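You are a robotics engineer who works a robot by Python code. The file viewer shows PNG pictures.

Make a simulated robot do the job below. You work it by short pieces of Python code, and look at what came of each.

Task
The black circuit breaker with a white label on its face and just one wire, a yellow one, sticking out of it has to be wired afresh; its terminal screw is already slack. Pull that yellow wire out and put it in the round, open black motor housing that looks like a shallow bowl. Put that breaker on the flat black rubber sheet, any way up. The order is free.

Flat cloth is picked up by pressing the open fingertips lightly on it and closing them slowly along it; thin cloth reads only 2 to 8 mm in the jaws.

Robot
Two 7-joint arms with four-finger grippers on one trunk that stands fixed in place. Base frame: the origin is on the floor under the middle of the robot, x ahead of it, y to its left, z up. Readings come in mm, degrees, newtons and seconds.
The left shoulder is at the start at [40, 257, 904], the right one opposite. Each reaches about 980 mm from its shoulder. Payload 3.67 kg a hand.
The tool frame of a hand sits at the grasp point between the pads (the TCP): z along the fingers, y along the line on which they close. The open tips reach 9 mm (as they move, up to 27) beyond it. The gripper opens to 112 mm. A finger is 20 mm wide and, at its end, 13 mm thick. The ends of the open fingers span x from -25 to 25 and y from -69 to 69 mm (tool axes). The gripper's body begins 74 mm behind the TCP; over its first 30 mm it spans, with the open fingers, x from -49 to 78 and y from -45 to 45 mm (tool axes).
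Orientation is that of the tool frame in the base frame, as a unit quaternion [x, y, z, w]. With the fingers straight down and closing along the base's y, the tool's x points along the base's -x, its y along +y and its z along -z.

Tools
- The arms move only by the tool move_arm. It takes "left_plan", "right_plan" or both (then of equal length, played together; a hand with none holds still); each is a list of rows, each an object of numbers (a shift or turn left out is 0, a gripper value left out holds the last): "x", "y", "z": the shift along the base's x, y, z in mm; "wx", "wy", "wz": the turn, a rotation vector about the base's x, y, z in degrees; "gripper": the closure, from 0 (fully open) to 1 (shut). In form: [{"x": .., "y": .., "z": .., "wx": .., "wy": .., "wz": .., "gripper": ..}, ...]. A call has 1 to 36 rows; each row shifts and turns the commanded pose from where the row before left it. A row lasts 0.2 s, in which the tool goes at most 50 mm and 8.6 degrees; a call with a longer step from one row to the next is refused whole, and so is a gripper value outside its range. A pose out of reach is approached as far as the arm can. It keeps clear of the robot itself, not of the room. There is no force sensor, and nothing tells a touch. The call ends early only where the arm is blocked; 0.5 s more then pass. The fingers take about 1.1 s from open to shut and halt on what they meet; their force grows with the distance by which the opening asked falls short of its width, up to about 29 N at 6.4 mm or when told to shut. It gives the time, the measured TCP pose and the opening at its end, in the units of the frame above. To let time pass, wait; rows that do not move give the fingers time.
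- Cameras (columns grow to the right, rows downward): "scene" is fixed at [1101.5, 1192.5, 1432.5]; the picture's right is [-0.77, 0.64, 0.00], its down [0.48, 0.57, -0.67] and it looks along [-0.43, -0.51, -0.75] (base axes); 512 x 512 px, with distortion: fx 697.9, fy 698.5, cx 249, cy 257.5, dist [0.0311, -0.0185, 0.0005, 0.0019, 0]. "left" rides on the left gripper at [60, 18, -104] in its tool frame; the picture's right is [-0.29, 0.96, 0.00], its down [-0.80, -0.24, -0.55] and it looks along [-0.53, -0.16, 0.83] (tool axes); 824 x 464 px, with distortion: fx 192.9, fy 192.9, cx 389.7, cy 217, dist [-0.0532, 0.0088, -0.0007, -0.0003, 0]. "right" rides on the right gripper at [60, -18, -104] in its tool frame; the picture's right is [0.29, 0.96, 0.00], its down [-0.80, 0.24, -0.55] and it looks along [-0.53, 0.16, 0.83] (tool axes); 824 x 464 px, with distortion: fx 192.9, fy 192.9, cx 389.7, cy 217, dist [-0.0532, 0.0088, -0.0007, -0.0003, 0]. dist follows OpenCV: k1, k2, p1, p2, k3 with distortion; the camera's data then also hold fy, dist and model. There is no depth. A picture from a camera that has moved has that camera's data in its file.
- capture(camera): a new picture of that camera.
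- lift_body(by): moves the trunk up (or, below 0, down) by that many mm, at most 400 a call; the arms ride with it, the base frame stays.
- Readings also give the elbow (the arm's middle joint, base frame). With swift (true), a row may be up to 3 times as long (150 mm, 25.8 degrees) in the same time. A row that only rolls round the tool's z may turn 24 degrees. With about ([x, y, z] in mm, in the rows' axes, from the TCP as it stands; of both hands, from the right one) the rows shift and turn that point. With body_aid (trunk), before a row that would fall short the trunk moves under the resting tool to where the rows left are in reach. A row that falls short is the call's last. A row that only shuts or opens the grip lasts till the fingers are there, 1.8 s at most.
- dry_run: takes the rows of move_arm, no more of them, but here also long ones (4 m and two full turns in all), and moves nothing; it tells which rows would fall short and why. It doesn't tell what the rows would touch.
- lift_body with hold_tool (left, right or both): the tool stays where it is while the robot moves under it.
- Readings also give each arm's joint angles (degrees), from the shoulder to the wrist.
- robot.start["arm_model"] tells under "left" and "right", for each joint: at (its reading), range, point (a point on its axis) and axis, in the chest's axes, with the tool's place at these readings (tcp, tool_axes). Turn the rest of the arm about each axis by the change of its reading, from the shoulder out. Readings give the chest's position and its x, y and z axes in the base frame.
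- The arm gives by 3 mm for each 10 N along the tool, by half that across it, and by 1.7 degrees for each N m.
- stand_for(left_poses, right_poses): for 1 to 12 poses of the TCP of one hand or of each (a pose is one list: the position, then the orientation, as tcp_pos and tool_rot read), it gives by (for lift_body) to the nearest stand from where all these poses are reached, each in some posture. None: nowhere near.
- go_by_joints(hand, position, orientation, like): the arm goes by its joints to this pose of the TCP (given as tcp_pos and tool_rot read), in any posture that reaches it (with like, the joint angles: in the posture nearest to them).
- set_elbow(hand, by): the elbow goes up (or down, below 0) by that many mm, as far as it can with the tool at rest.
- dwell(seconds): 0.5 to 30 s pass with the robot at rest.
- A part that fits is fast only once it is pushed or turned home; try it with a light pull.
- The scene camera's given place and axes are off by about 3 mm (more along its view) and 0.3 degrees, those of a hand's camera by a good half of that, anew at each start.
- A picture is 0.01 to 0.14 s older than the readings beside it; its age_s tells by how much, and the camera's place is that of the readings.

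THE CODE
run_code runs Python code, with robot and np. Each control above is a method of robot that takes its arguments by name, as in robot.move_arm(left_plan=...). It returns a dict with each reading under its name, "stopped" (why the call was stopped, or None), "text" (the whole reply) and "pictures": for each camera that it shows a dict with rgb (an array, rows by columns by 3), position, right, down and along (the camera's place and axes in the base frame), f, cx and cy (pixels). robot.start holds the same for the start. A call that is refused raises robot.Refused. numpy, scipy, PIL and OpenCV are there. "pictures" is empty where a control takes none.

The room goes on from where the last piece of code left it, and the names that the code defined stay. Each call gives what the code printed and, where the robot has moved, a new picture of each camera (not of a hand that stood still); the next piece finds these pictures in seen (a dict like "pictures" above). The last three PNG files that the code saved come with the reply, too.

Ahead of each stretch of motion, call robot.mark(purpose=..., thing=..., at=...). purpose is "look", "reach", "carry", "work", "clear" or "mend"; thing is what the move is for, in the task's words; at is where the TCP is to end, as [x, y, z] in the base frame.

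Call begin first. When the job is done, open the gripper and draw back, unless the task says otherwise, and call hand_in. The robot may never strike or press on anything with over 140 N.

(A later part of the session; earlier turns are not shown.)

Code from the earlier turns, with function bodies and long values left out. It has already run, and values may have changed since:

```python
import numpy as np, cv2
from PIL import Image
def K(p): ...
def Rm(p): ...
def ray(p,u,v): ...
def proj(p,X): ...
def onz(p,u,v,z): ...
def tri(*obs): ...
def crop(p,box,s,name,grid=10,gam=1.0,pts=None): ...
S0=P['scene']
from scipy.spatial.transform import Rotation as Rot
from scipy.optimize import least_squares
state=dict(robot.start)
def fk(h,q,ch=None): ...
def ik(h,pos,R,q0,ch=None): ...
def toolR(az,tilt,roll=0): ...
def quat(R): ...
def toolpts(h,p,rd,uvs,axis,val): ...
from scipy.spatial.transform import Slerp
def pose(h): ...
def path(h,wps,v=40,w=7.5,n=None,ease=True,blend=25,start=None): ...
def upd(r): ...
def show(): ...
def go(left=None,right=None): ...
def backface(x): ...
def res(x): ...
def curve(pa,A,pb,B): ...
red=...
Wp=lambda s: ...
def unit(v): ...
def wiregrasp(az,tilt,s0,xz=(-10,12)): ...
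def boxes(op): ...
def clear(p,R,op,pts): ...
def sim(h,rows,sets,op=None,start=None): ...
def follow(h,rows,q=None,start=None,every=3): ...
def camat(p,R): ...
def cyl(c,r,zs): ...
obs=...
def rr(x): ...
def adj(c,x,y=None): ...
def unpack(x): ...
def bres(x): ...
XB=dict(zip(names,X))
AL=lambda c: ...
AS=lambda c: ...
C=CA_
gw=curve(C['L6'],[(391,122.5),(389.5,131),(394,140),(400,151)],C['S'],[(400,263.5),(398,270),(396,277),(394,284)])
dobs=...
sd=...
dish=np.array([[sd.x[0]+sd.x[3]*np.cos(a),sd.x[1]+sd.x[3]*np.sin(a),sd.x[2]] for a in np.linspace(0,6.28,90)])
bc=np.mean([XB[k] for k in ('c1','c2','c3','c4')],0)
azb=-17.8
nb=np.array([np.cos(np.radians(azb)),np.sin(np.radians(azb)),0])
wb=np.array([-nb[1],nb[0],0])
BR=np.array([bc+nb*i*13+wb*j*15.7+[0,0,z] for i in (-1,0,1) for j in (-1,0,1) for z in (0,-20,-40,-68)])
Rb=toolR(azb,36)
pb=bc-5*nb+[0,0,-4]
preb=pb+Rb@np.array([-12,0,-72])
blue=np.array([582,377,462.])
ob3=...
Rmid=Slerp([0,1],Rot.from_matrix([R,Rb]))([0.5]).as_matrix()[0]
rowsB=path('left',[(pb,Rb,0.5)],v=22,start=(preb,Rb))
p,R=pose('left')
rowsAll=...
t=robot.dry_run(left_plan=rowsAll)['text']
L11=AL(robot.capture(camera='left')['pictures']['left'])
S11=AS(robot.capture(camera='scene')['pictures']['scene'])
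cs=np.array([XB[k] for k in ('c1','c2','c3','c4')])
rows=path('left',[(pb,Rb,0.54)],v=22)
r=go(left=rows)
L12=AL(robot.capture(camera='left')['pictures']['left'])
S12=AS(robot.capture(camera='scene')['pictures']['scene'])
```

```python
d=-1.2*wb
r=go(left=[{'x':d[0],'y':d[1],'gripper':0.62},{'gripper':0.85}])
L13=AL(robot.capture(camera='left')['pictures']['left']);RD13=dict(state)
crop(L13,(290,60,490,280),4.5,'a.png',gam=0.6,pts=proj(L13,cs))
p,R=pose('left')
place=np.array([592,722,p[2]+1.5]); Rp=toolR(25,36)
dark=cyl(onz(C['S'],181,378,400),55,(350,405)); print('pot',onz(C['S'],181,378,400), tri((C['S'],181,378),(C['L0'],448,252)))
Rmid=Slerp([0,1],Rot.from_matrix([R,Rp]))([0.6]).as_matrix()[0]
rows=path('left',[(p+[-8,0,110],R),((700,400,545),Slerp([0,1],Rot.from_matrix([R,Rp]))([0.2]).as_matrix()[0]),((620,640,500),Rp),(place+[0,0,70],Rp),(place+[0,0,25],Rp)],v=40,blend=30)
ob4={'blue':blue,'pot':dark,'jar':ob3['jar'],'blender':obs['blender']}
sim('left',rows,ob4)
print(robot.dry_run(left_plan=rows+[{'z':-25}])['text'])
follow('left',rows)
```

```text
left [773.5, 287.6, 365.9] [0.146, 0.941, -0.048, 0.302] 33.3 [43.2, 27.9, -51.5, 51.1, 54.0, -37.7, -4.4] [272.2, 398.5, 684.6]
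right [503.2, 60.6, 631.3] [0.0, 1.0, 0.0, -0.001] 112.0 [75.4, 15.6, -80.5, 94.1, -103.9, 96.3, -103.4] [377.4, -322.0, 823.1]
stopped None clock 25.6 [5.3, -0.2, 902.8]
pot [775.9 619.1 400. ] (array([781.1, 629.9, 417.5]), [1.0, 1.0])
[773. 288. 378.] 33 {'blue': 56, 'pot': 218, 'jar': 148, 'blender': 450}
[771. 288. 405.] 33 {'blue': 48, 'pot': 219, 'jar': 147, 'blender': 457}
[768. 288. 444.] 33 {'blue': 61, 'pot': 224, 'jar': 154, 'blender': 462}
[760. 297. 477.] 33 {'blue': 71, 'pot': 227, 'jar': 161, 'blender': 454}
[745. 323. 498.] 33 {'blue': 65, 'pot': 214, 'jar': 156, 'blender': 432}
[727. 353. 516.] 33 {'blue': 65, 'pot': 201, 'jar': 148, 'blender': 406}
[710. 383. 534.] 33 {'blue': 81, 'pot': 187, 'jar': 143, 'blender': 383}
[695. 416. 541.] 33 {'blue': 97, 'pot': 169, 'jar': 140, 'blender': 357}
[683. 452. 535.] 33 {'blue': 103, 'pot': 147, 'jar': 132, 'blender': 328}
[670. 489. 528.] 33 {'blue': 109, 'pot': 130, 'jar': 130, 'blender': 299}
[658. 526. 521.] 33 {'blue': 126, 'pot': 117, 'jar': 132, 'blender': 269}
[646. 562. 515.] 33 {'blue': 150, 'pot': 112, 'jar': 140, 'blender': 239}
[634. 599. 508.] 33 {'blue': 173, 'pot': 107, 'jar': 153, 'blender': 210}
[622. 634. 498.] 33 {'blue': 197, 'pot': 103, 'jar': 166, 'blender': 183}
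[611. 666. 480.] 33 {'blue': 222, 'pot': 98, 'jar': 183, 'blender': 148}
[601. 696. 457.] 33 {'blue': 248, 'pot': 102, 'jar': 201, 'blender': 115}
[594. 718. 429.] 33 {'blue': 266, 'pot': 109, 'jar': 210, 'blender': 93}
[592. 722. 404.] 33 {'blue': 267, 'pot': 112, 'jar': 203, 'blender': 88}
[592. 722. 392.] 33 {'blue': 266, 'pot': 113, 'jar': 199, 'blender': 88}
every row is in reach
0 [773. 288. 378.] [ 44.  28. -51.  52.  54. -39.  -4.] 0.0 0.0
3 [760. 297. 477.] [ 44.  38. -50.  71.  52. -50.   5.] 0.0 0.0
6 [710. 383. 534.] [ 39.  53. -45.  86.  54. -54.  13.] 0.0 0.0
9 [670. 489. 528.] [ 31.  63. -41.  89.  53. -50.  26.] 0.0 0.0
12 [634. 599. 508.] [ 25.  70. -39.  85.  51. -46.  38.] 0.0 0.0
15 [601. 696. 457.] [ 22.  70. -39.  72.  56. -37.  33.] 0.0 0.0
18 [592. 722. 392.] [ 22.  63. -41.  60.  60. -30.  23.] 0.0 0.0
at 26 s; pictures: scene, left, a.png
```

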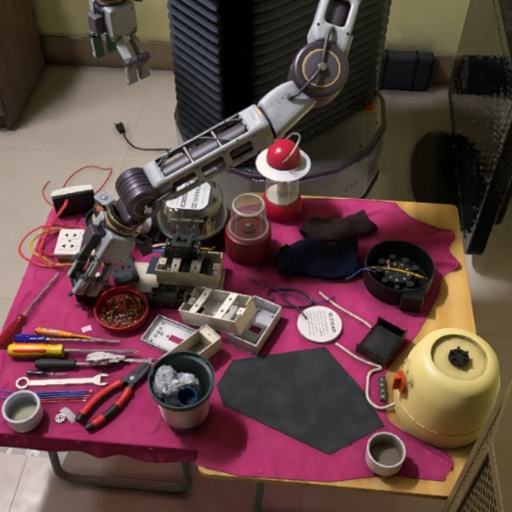

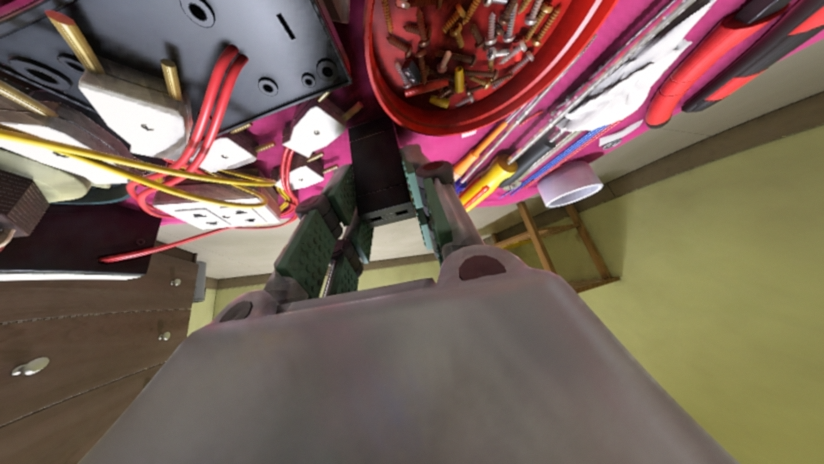

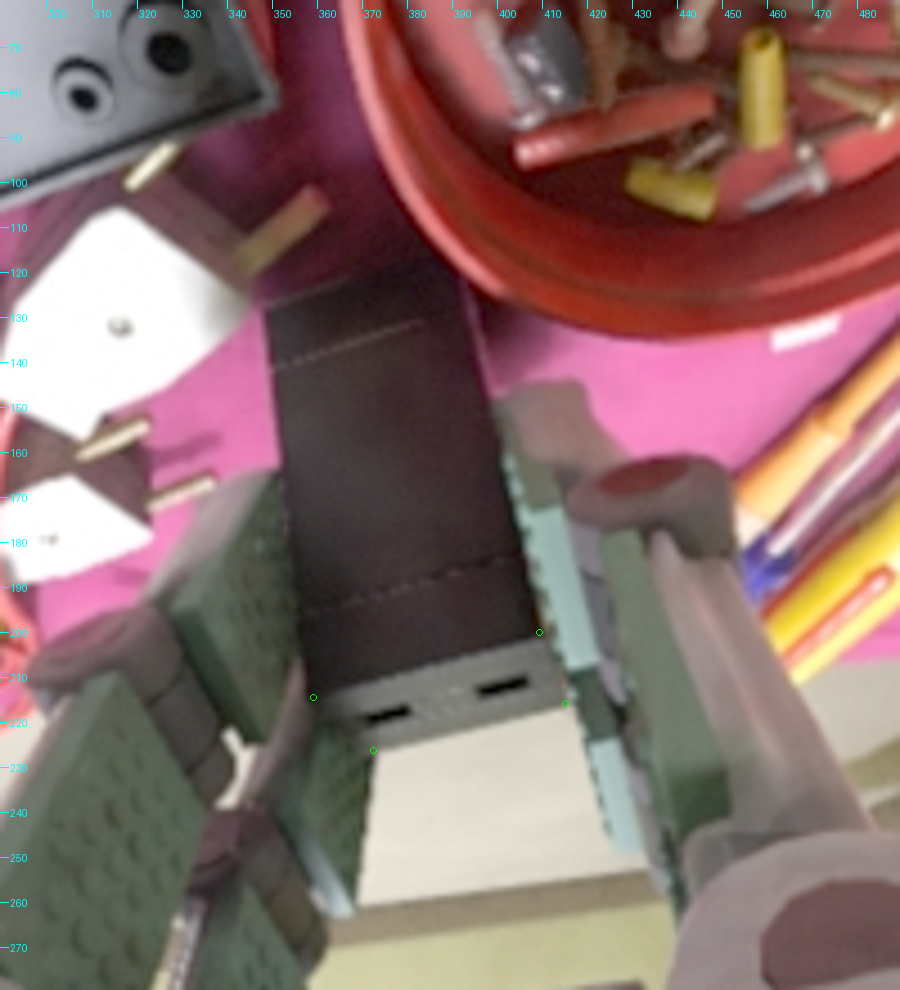

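```python
p,R=pose('left'); pgr=p.copy(); Rgr=R.copy()
Rp=Rot.from_euler('z',42,degrees=True).as_matrix()@Rgr
sl=Slerp([0,1],Rot.from_matrix([R,Rp]))
rows=path('left',[(p+[-4,0,100],R),((715,400,525),sl([0.2]).as_matrix()[0]),((622,645,495),Rp),(place+[0,0,70],Rp),(place+[0,0,16],Rp)],v=38,blend=30)
rows=[{'z':0.0,'x':0.0,'y':0.0,'wx':0,'wy':0,'wz':0}]+rows
sim('left',rows,ob4)
t=robot.dry_run(left_plan=rows)['text'];assert 'every row' in t
robot.mark(purpose='carry',thing='black circuit breaker',at=place.round().tolist())
r=go(left=rows)
L14=AL(robot.capture(camera='left')['pictures']['left']);S14=AS(robot.capture(camera='scene')['pictures']['scene']);RD14=dict(state)
box=np.r_[cs,cs-[0,0,68.7]]; boxT=(box-pgr)@Rgr
p,R=pose('left'); bw_=p+boxT@R.T;print(bw_)
crop(L14,(290,60,490,280),4.5,'a.png',gam=0.6,pts=proj(L14,bw_))
crop(S14,(230,300,370,440),7,'b.png',gam=0.6,pts=proj(S14,bw_))
```

```text
[774. 288. 366.] 33 {'blue': 63, 'pot': 218, 'jar': 150, 'blender': 448}
[773. 288. 377.] 33 {'blue': 57, 'pot': 218, 'jar': 148, 'blender': 450}
[772. 288. 402.] 33 {'blue': 49, 'pot': 218, 'jar': 148, 'blender': 456}
[770. 288. 439.] 33 {'blue': 59, 'pot': 222, 'jar': 154, 'blender': 462}
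[764. 299. 467.] 33 {'blue': 68, 'pot': 223, 'jar': 159, 'blender': 453}
[751. 325. 486.] 33 {'blue': 63, 'pot': 207, 'jar': 154, 'blender': 431}
[737. 355. 501.] 33 {'blue': 57, 'pot': 192, 'jar': 147, 'blender': 405}
[723. 384. 516.] 33 {'blue': 67, 'pot': 174, 'jar': 142, 'blender': 381}
[709. 416. 522.] 33 {'blue': 82, 'pot': 155, 'jar': 138, 'blender': 356}
[696. 450. 519.] 33 {'blue': 96, 'pot': 133, 'jar': 130, 'blender': 330}
[683. 484. 515.] 33 {'blue': 106, 'pot': 117, 'jar': 129, 'blender': 302}
[670. 518. 511.] 33 {'blue': 120, 'pot': 104, 'jar': 131, 'blender': 275}
[657. 551. 506.] 33 {'blue': 139, 'pot': 100, 'jar': 137, 'blender': 247}
[645. 585. 502.] 33 {'blue': 161, 'pot': 101, 'jar': 149, 'blender': 220}
[632. 619. 498.] 33 {'blue': 186, 'pot': 97, 'jar': 162, 'blender': 193}
[620. 651. 488.] 33 {'blue': 210, 'pot': 96, 'jar': 176, 'blender': 165}
[609. 680. 469.] 33 {'blue': 234, 'pot': 97, 'jar': 192, 'blender': 133}
[598. 706. 448.] 33 {'blue': 258, 'pot': 104, 'jar': 209, 'blender': 104}
[593. 721. 419.] 33 {'blue': 269, 'pot': 110, 'jar': 210, 'blender': 88}
[592. 722. 394.] 33 {'blue': 268, 'pot': 112, 'jar': 202, 'blender': 87}
[592. 722. 383.] 33 {'blue': 267, 'pot': 114, 'jar': 198, 'blender': 87}
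left [590.0, 721.9, 383.8] [-0.202, 0.93, 0.067, 0.298] 33.3 [22.3, 63.4, -41.7, 60.1, 60.2, -29.6, 23.3] [126.8, 562.0, 748.5]
right [503.2, 60.6, 631.3] [0.0, 1.0, 0.0, -0.001] 112.0 [75.3, 15.7, -80.5, 94.1, -103.9, 96.2, -103.5] [377.2, -320.8, 822.4]
stopped None clock 31.0 [3.5, 1.7, 902.4]
[[589.  704.5 388.5]
 [576.1 732.8 387.7]
 [599.5 743.9 388.4]
 [612.1 715.  388.4]
 [588.8 704.8 319.8]
 [575.9 733.2 319. ]
 [599.2 744.3 319.7]
 [611.9 715.4 319.7]]
at 31 s; pictures: scene, left, a.png, b.png
```

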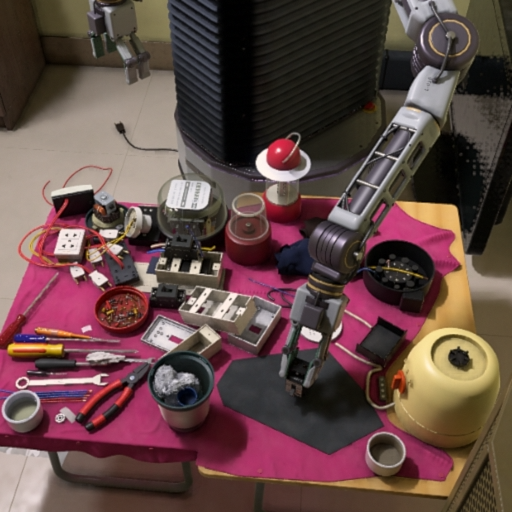

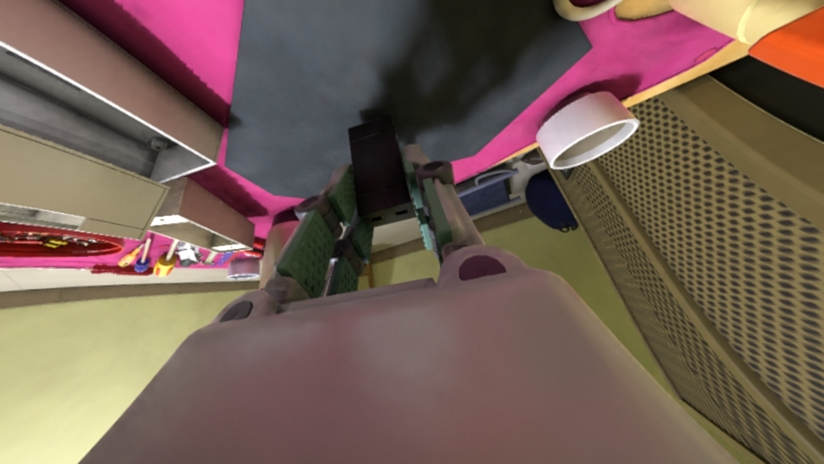

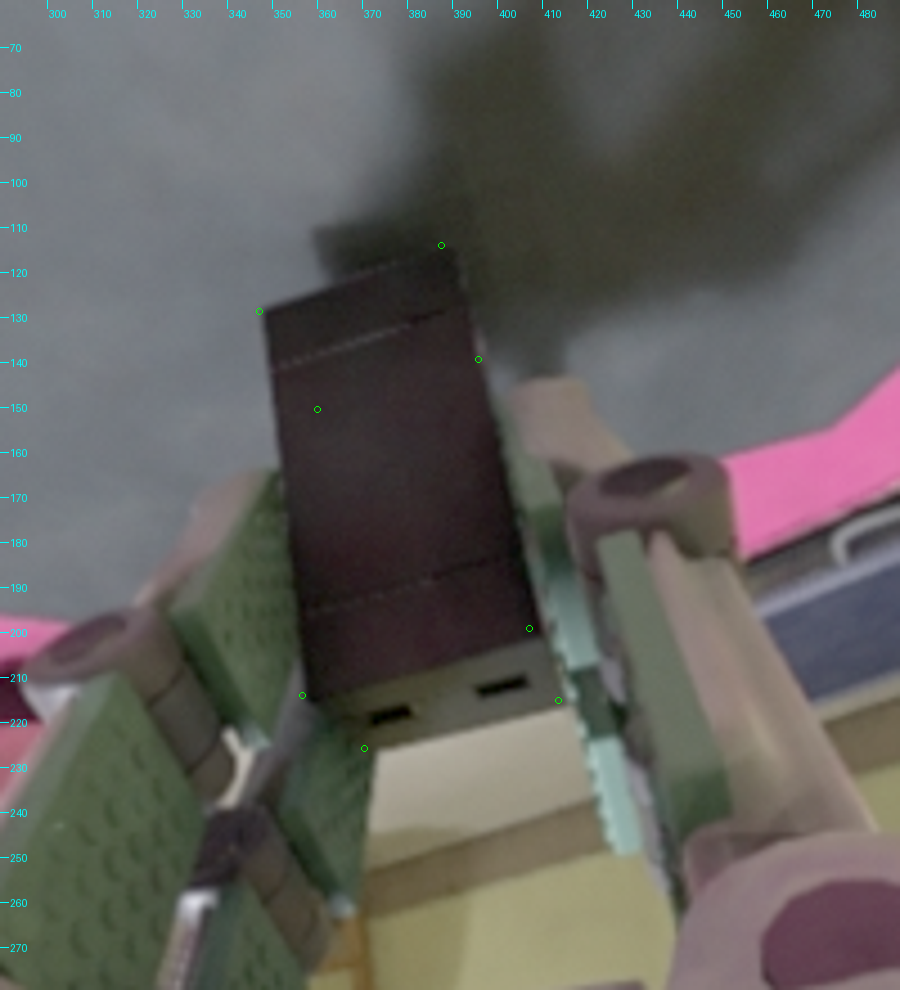

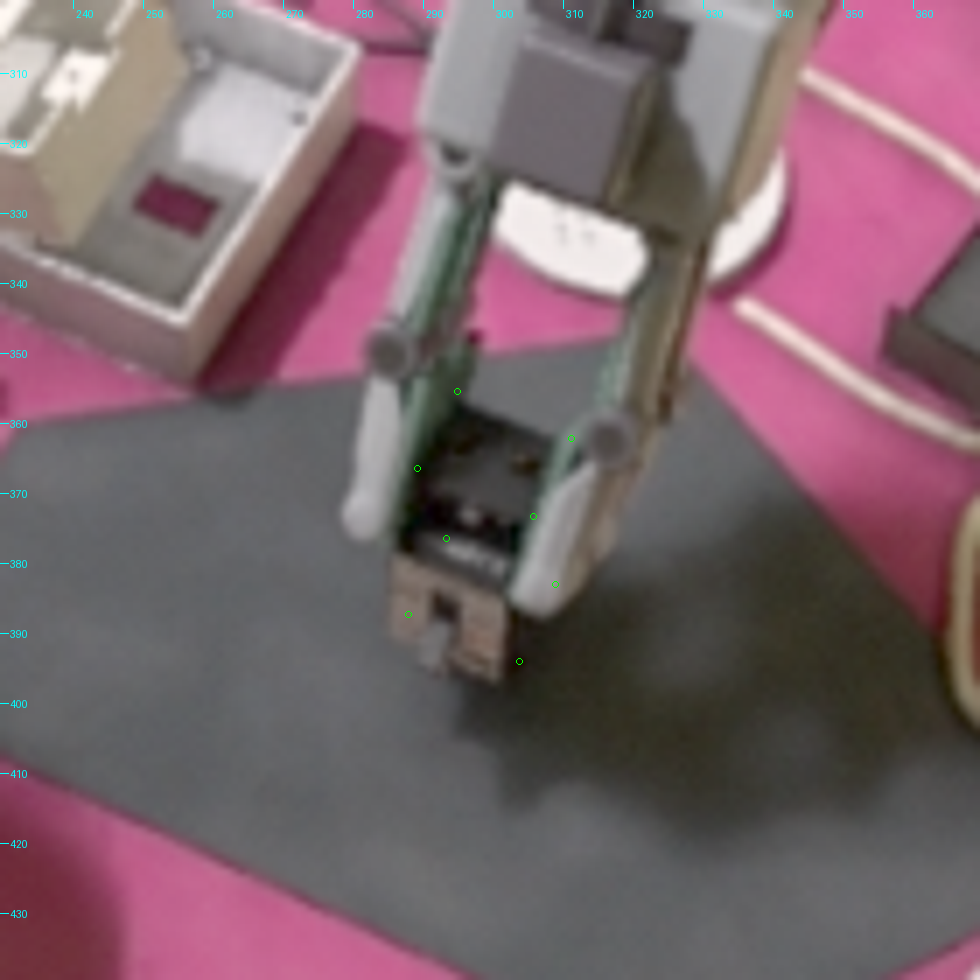

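```python
r=go(left=[{'z':-6},{'z':-5},{'z':-3.5},{'z':-2}])
L15=AL(robot.capture(camera='left')['pictures']['left']);RD15=dict(state)
p,R=pose('left'); bw_=p+boxT@R.T;print(bw_[4:])
crop(L15,(320,80,440,180),8,'a.png',gam=0.5)
```

```text
left [591.6, 721.7, 369.1] [-0.202, 0.93, 0.067, 0.298] 33.3 [22.9, 61.3, -41.9, 57.1, 60.6, -28.6, 21.3] [131.8, 553.9, 740.6]
right [503.0, 60.6, 631.5] [0.0, 1.0, 0.0, -0.001] 112.0 [75.3, 15.7, -80.5, 94.2, -103.9, 96.2, -103.5] [377.2, -320.8, 822.4]
stopped None clock 32.0 [3.4, 1.6, 902.5]
[[590.4 704.6 305.1]
 [577.5 733.  304.3]
 [600.8 744.1 305. ]
 [613.5 715.2 305. ]]
at 32 s; pictures: scene, left, a.png
```

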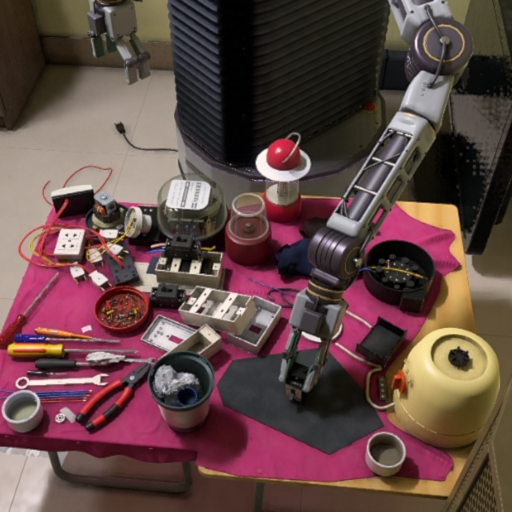

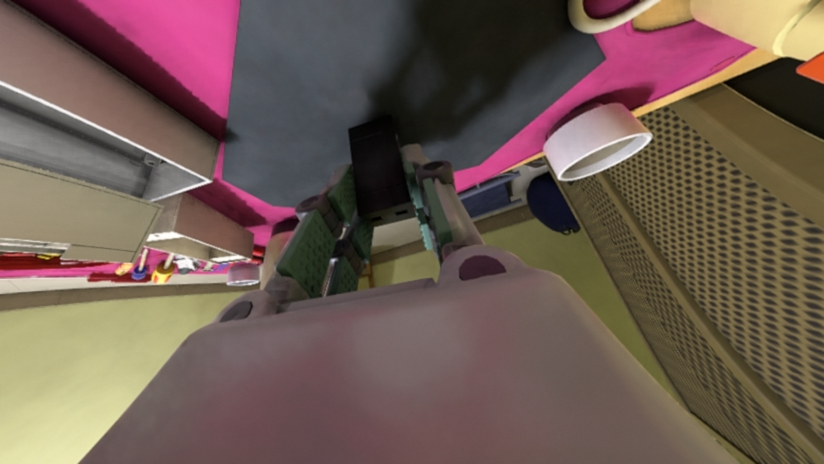

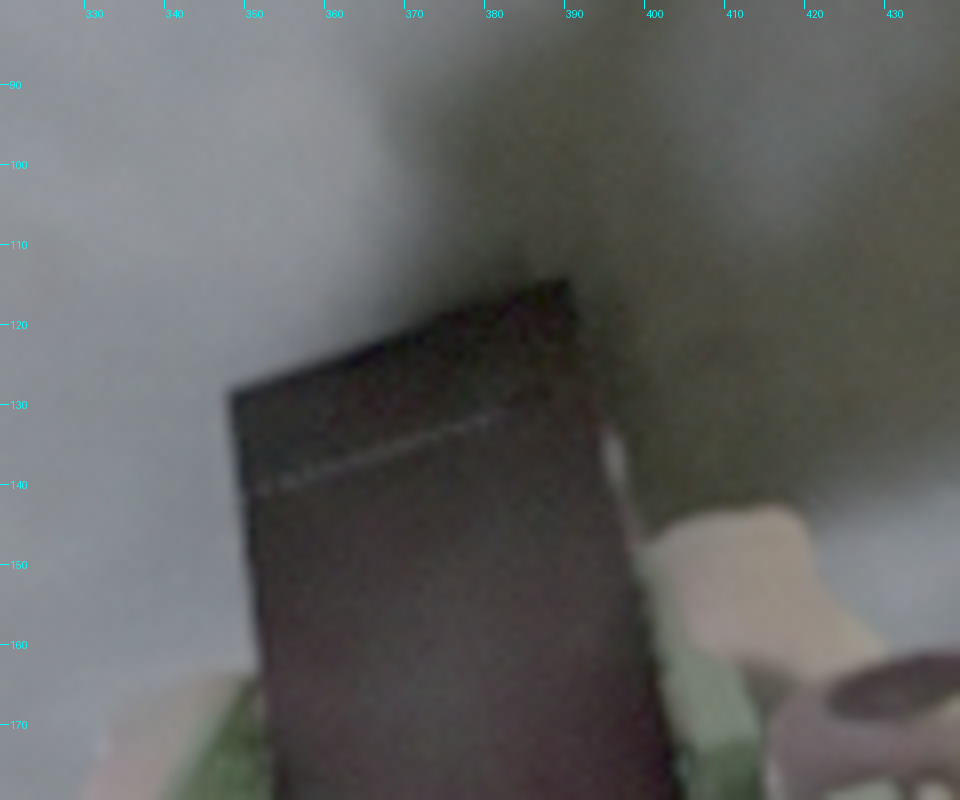

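```python
p,R=pose('left')
end=p+R@np.array([-10,0,-90])+[-30,-15,85]
robot.mark(purpose='clear',thing='black circuit breaker',at=end.round().tolist())
rows=[{'gripper':0.45}]+path('left',[(p+R@np.array([-10,0,-90]),R,None),(end,R,0.0)],v=32)
t=robot.dry_run(left_plan=rows)['text'];assert 'every row' in t
r=go(left=rows)
L16=AL(robot.capture(camera='left')['pictures']['left']);S16=AS(robot.capture(camera='scene')['pictures']['scene'])
crop(L16,(290,20,490,220),5,'a.png',gam=0.6,pts=proj(L16,bw_))
crop(S16,(200,220,460,470),4,'b.png',gam=0.6)
a=np.array(S0['rgb'],float);b=np.array(S16['rgb'],float)
df=np.clip(np.abs(cv2.GaussianBlur(a,(3,3),0)-cv2.GaussianBlur(b,(3,3),0)).max(2)*3,0,255).astype(np.uint8)
Image.fromarray(df[130:]).resize((1024,764)).save('c.png')
```

```text
left [520.6, 687.0, 530.3] [-0.203, 0.93, 0.063, 0.3] 111.9 [7.7, 96.7, -40.1, 95.5, 61.7, -28.1, 51.2] [64.8, 605.8, 924.0]
right [503.2, 60.7, 631.2] [0.0, 1.0, 0.0, -0.002] 112.0 [75.3, 15.7, -80.5, 94.0, -103.9, 96.2, -103.5] [377.2, -320.8, 822.4]
stopped None clock 34.9 [3.2, 1.7, 902.4]
at 35 s; pictures: scene, left, a.png, b.png, c.png
```

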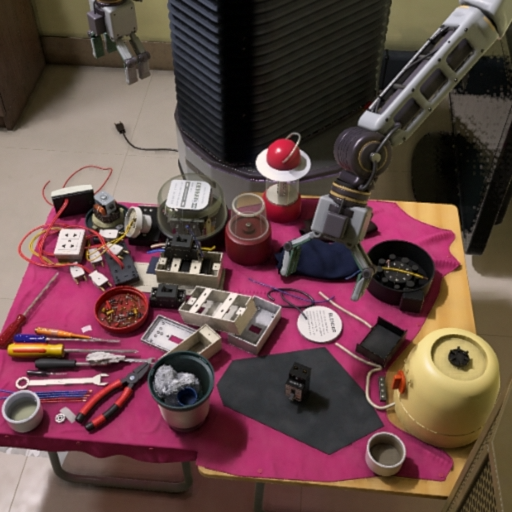

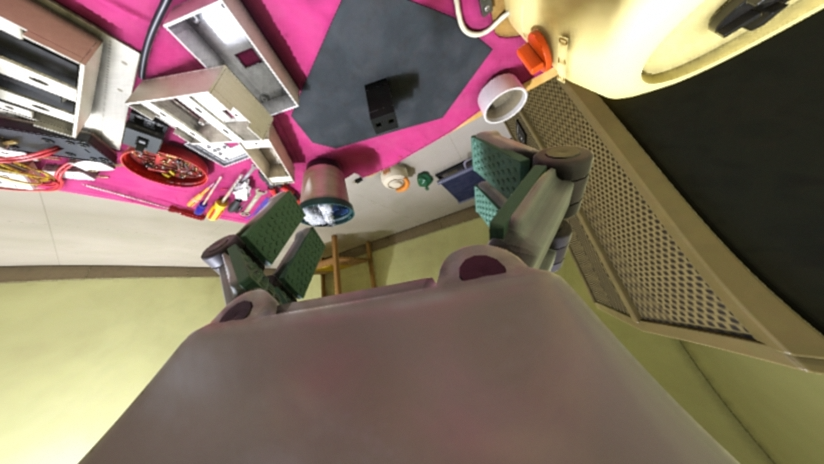

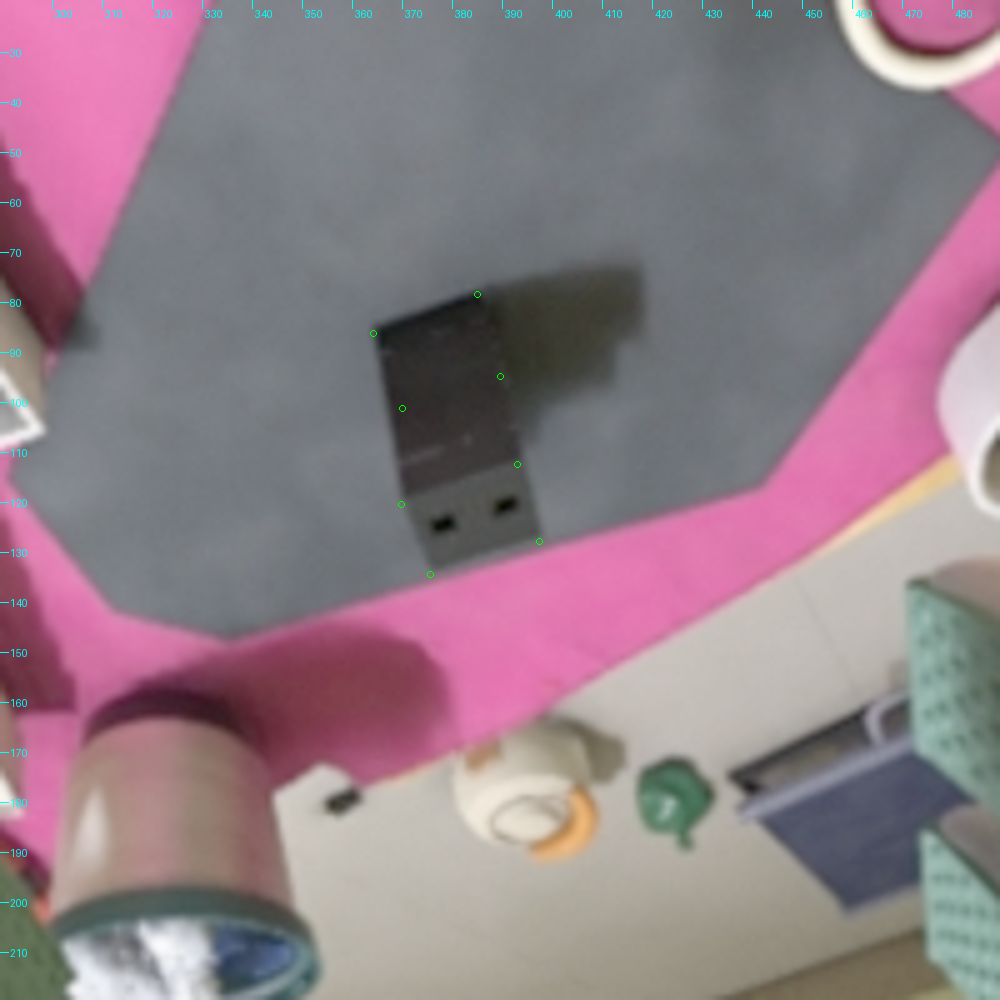

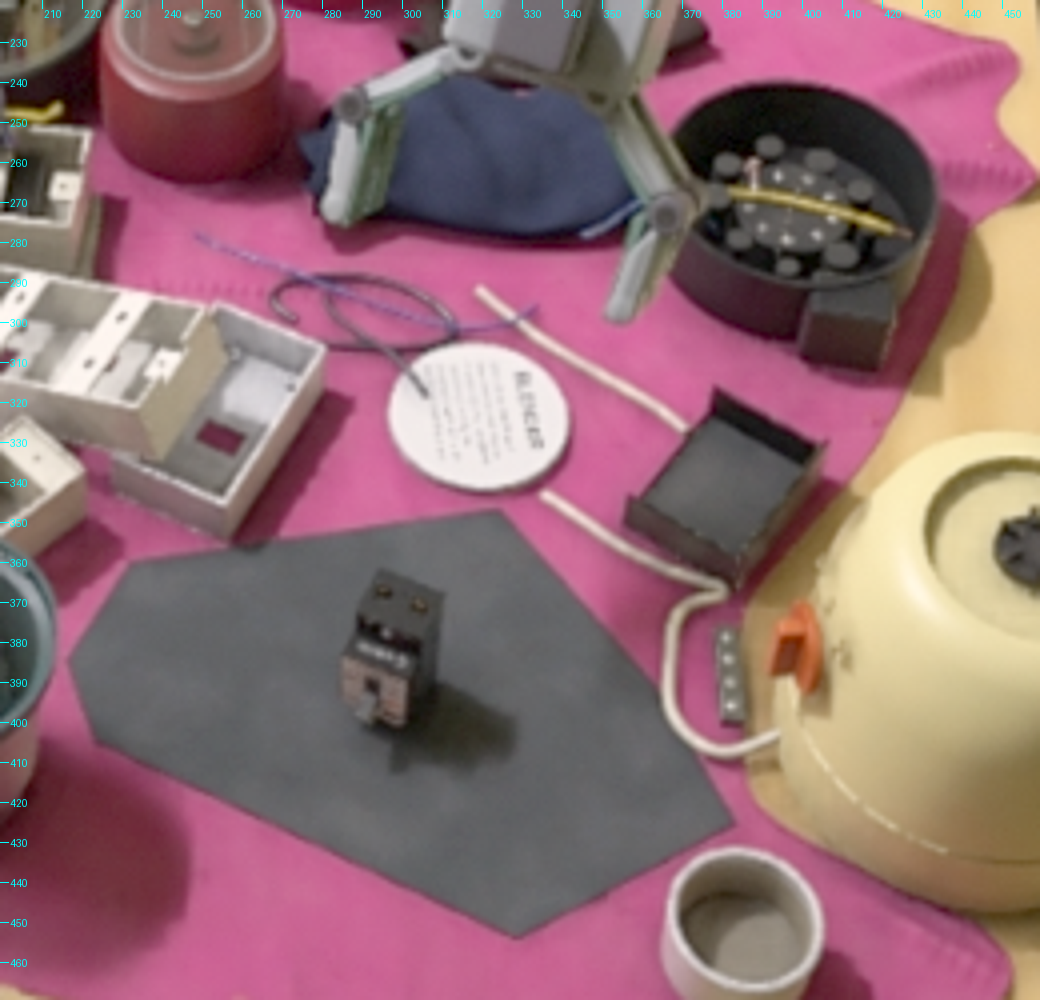

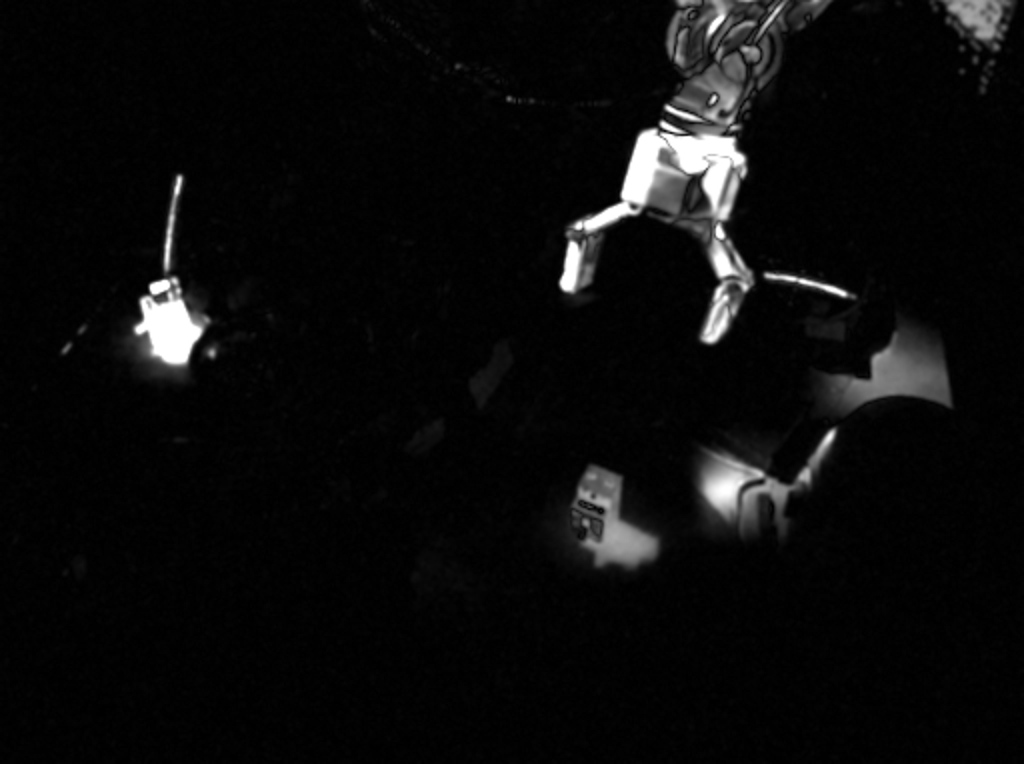

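Request:
hand_in()

```text
Handed in.
```

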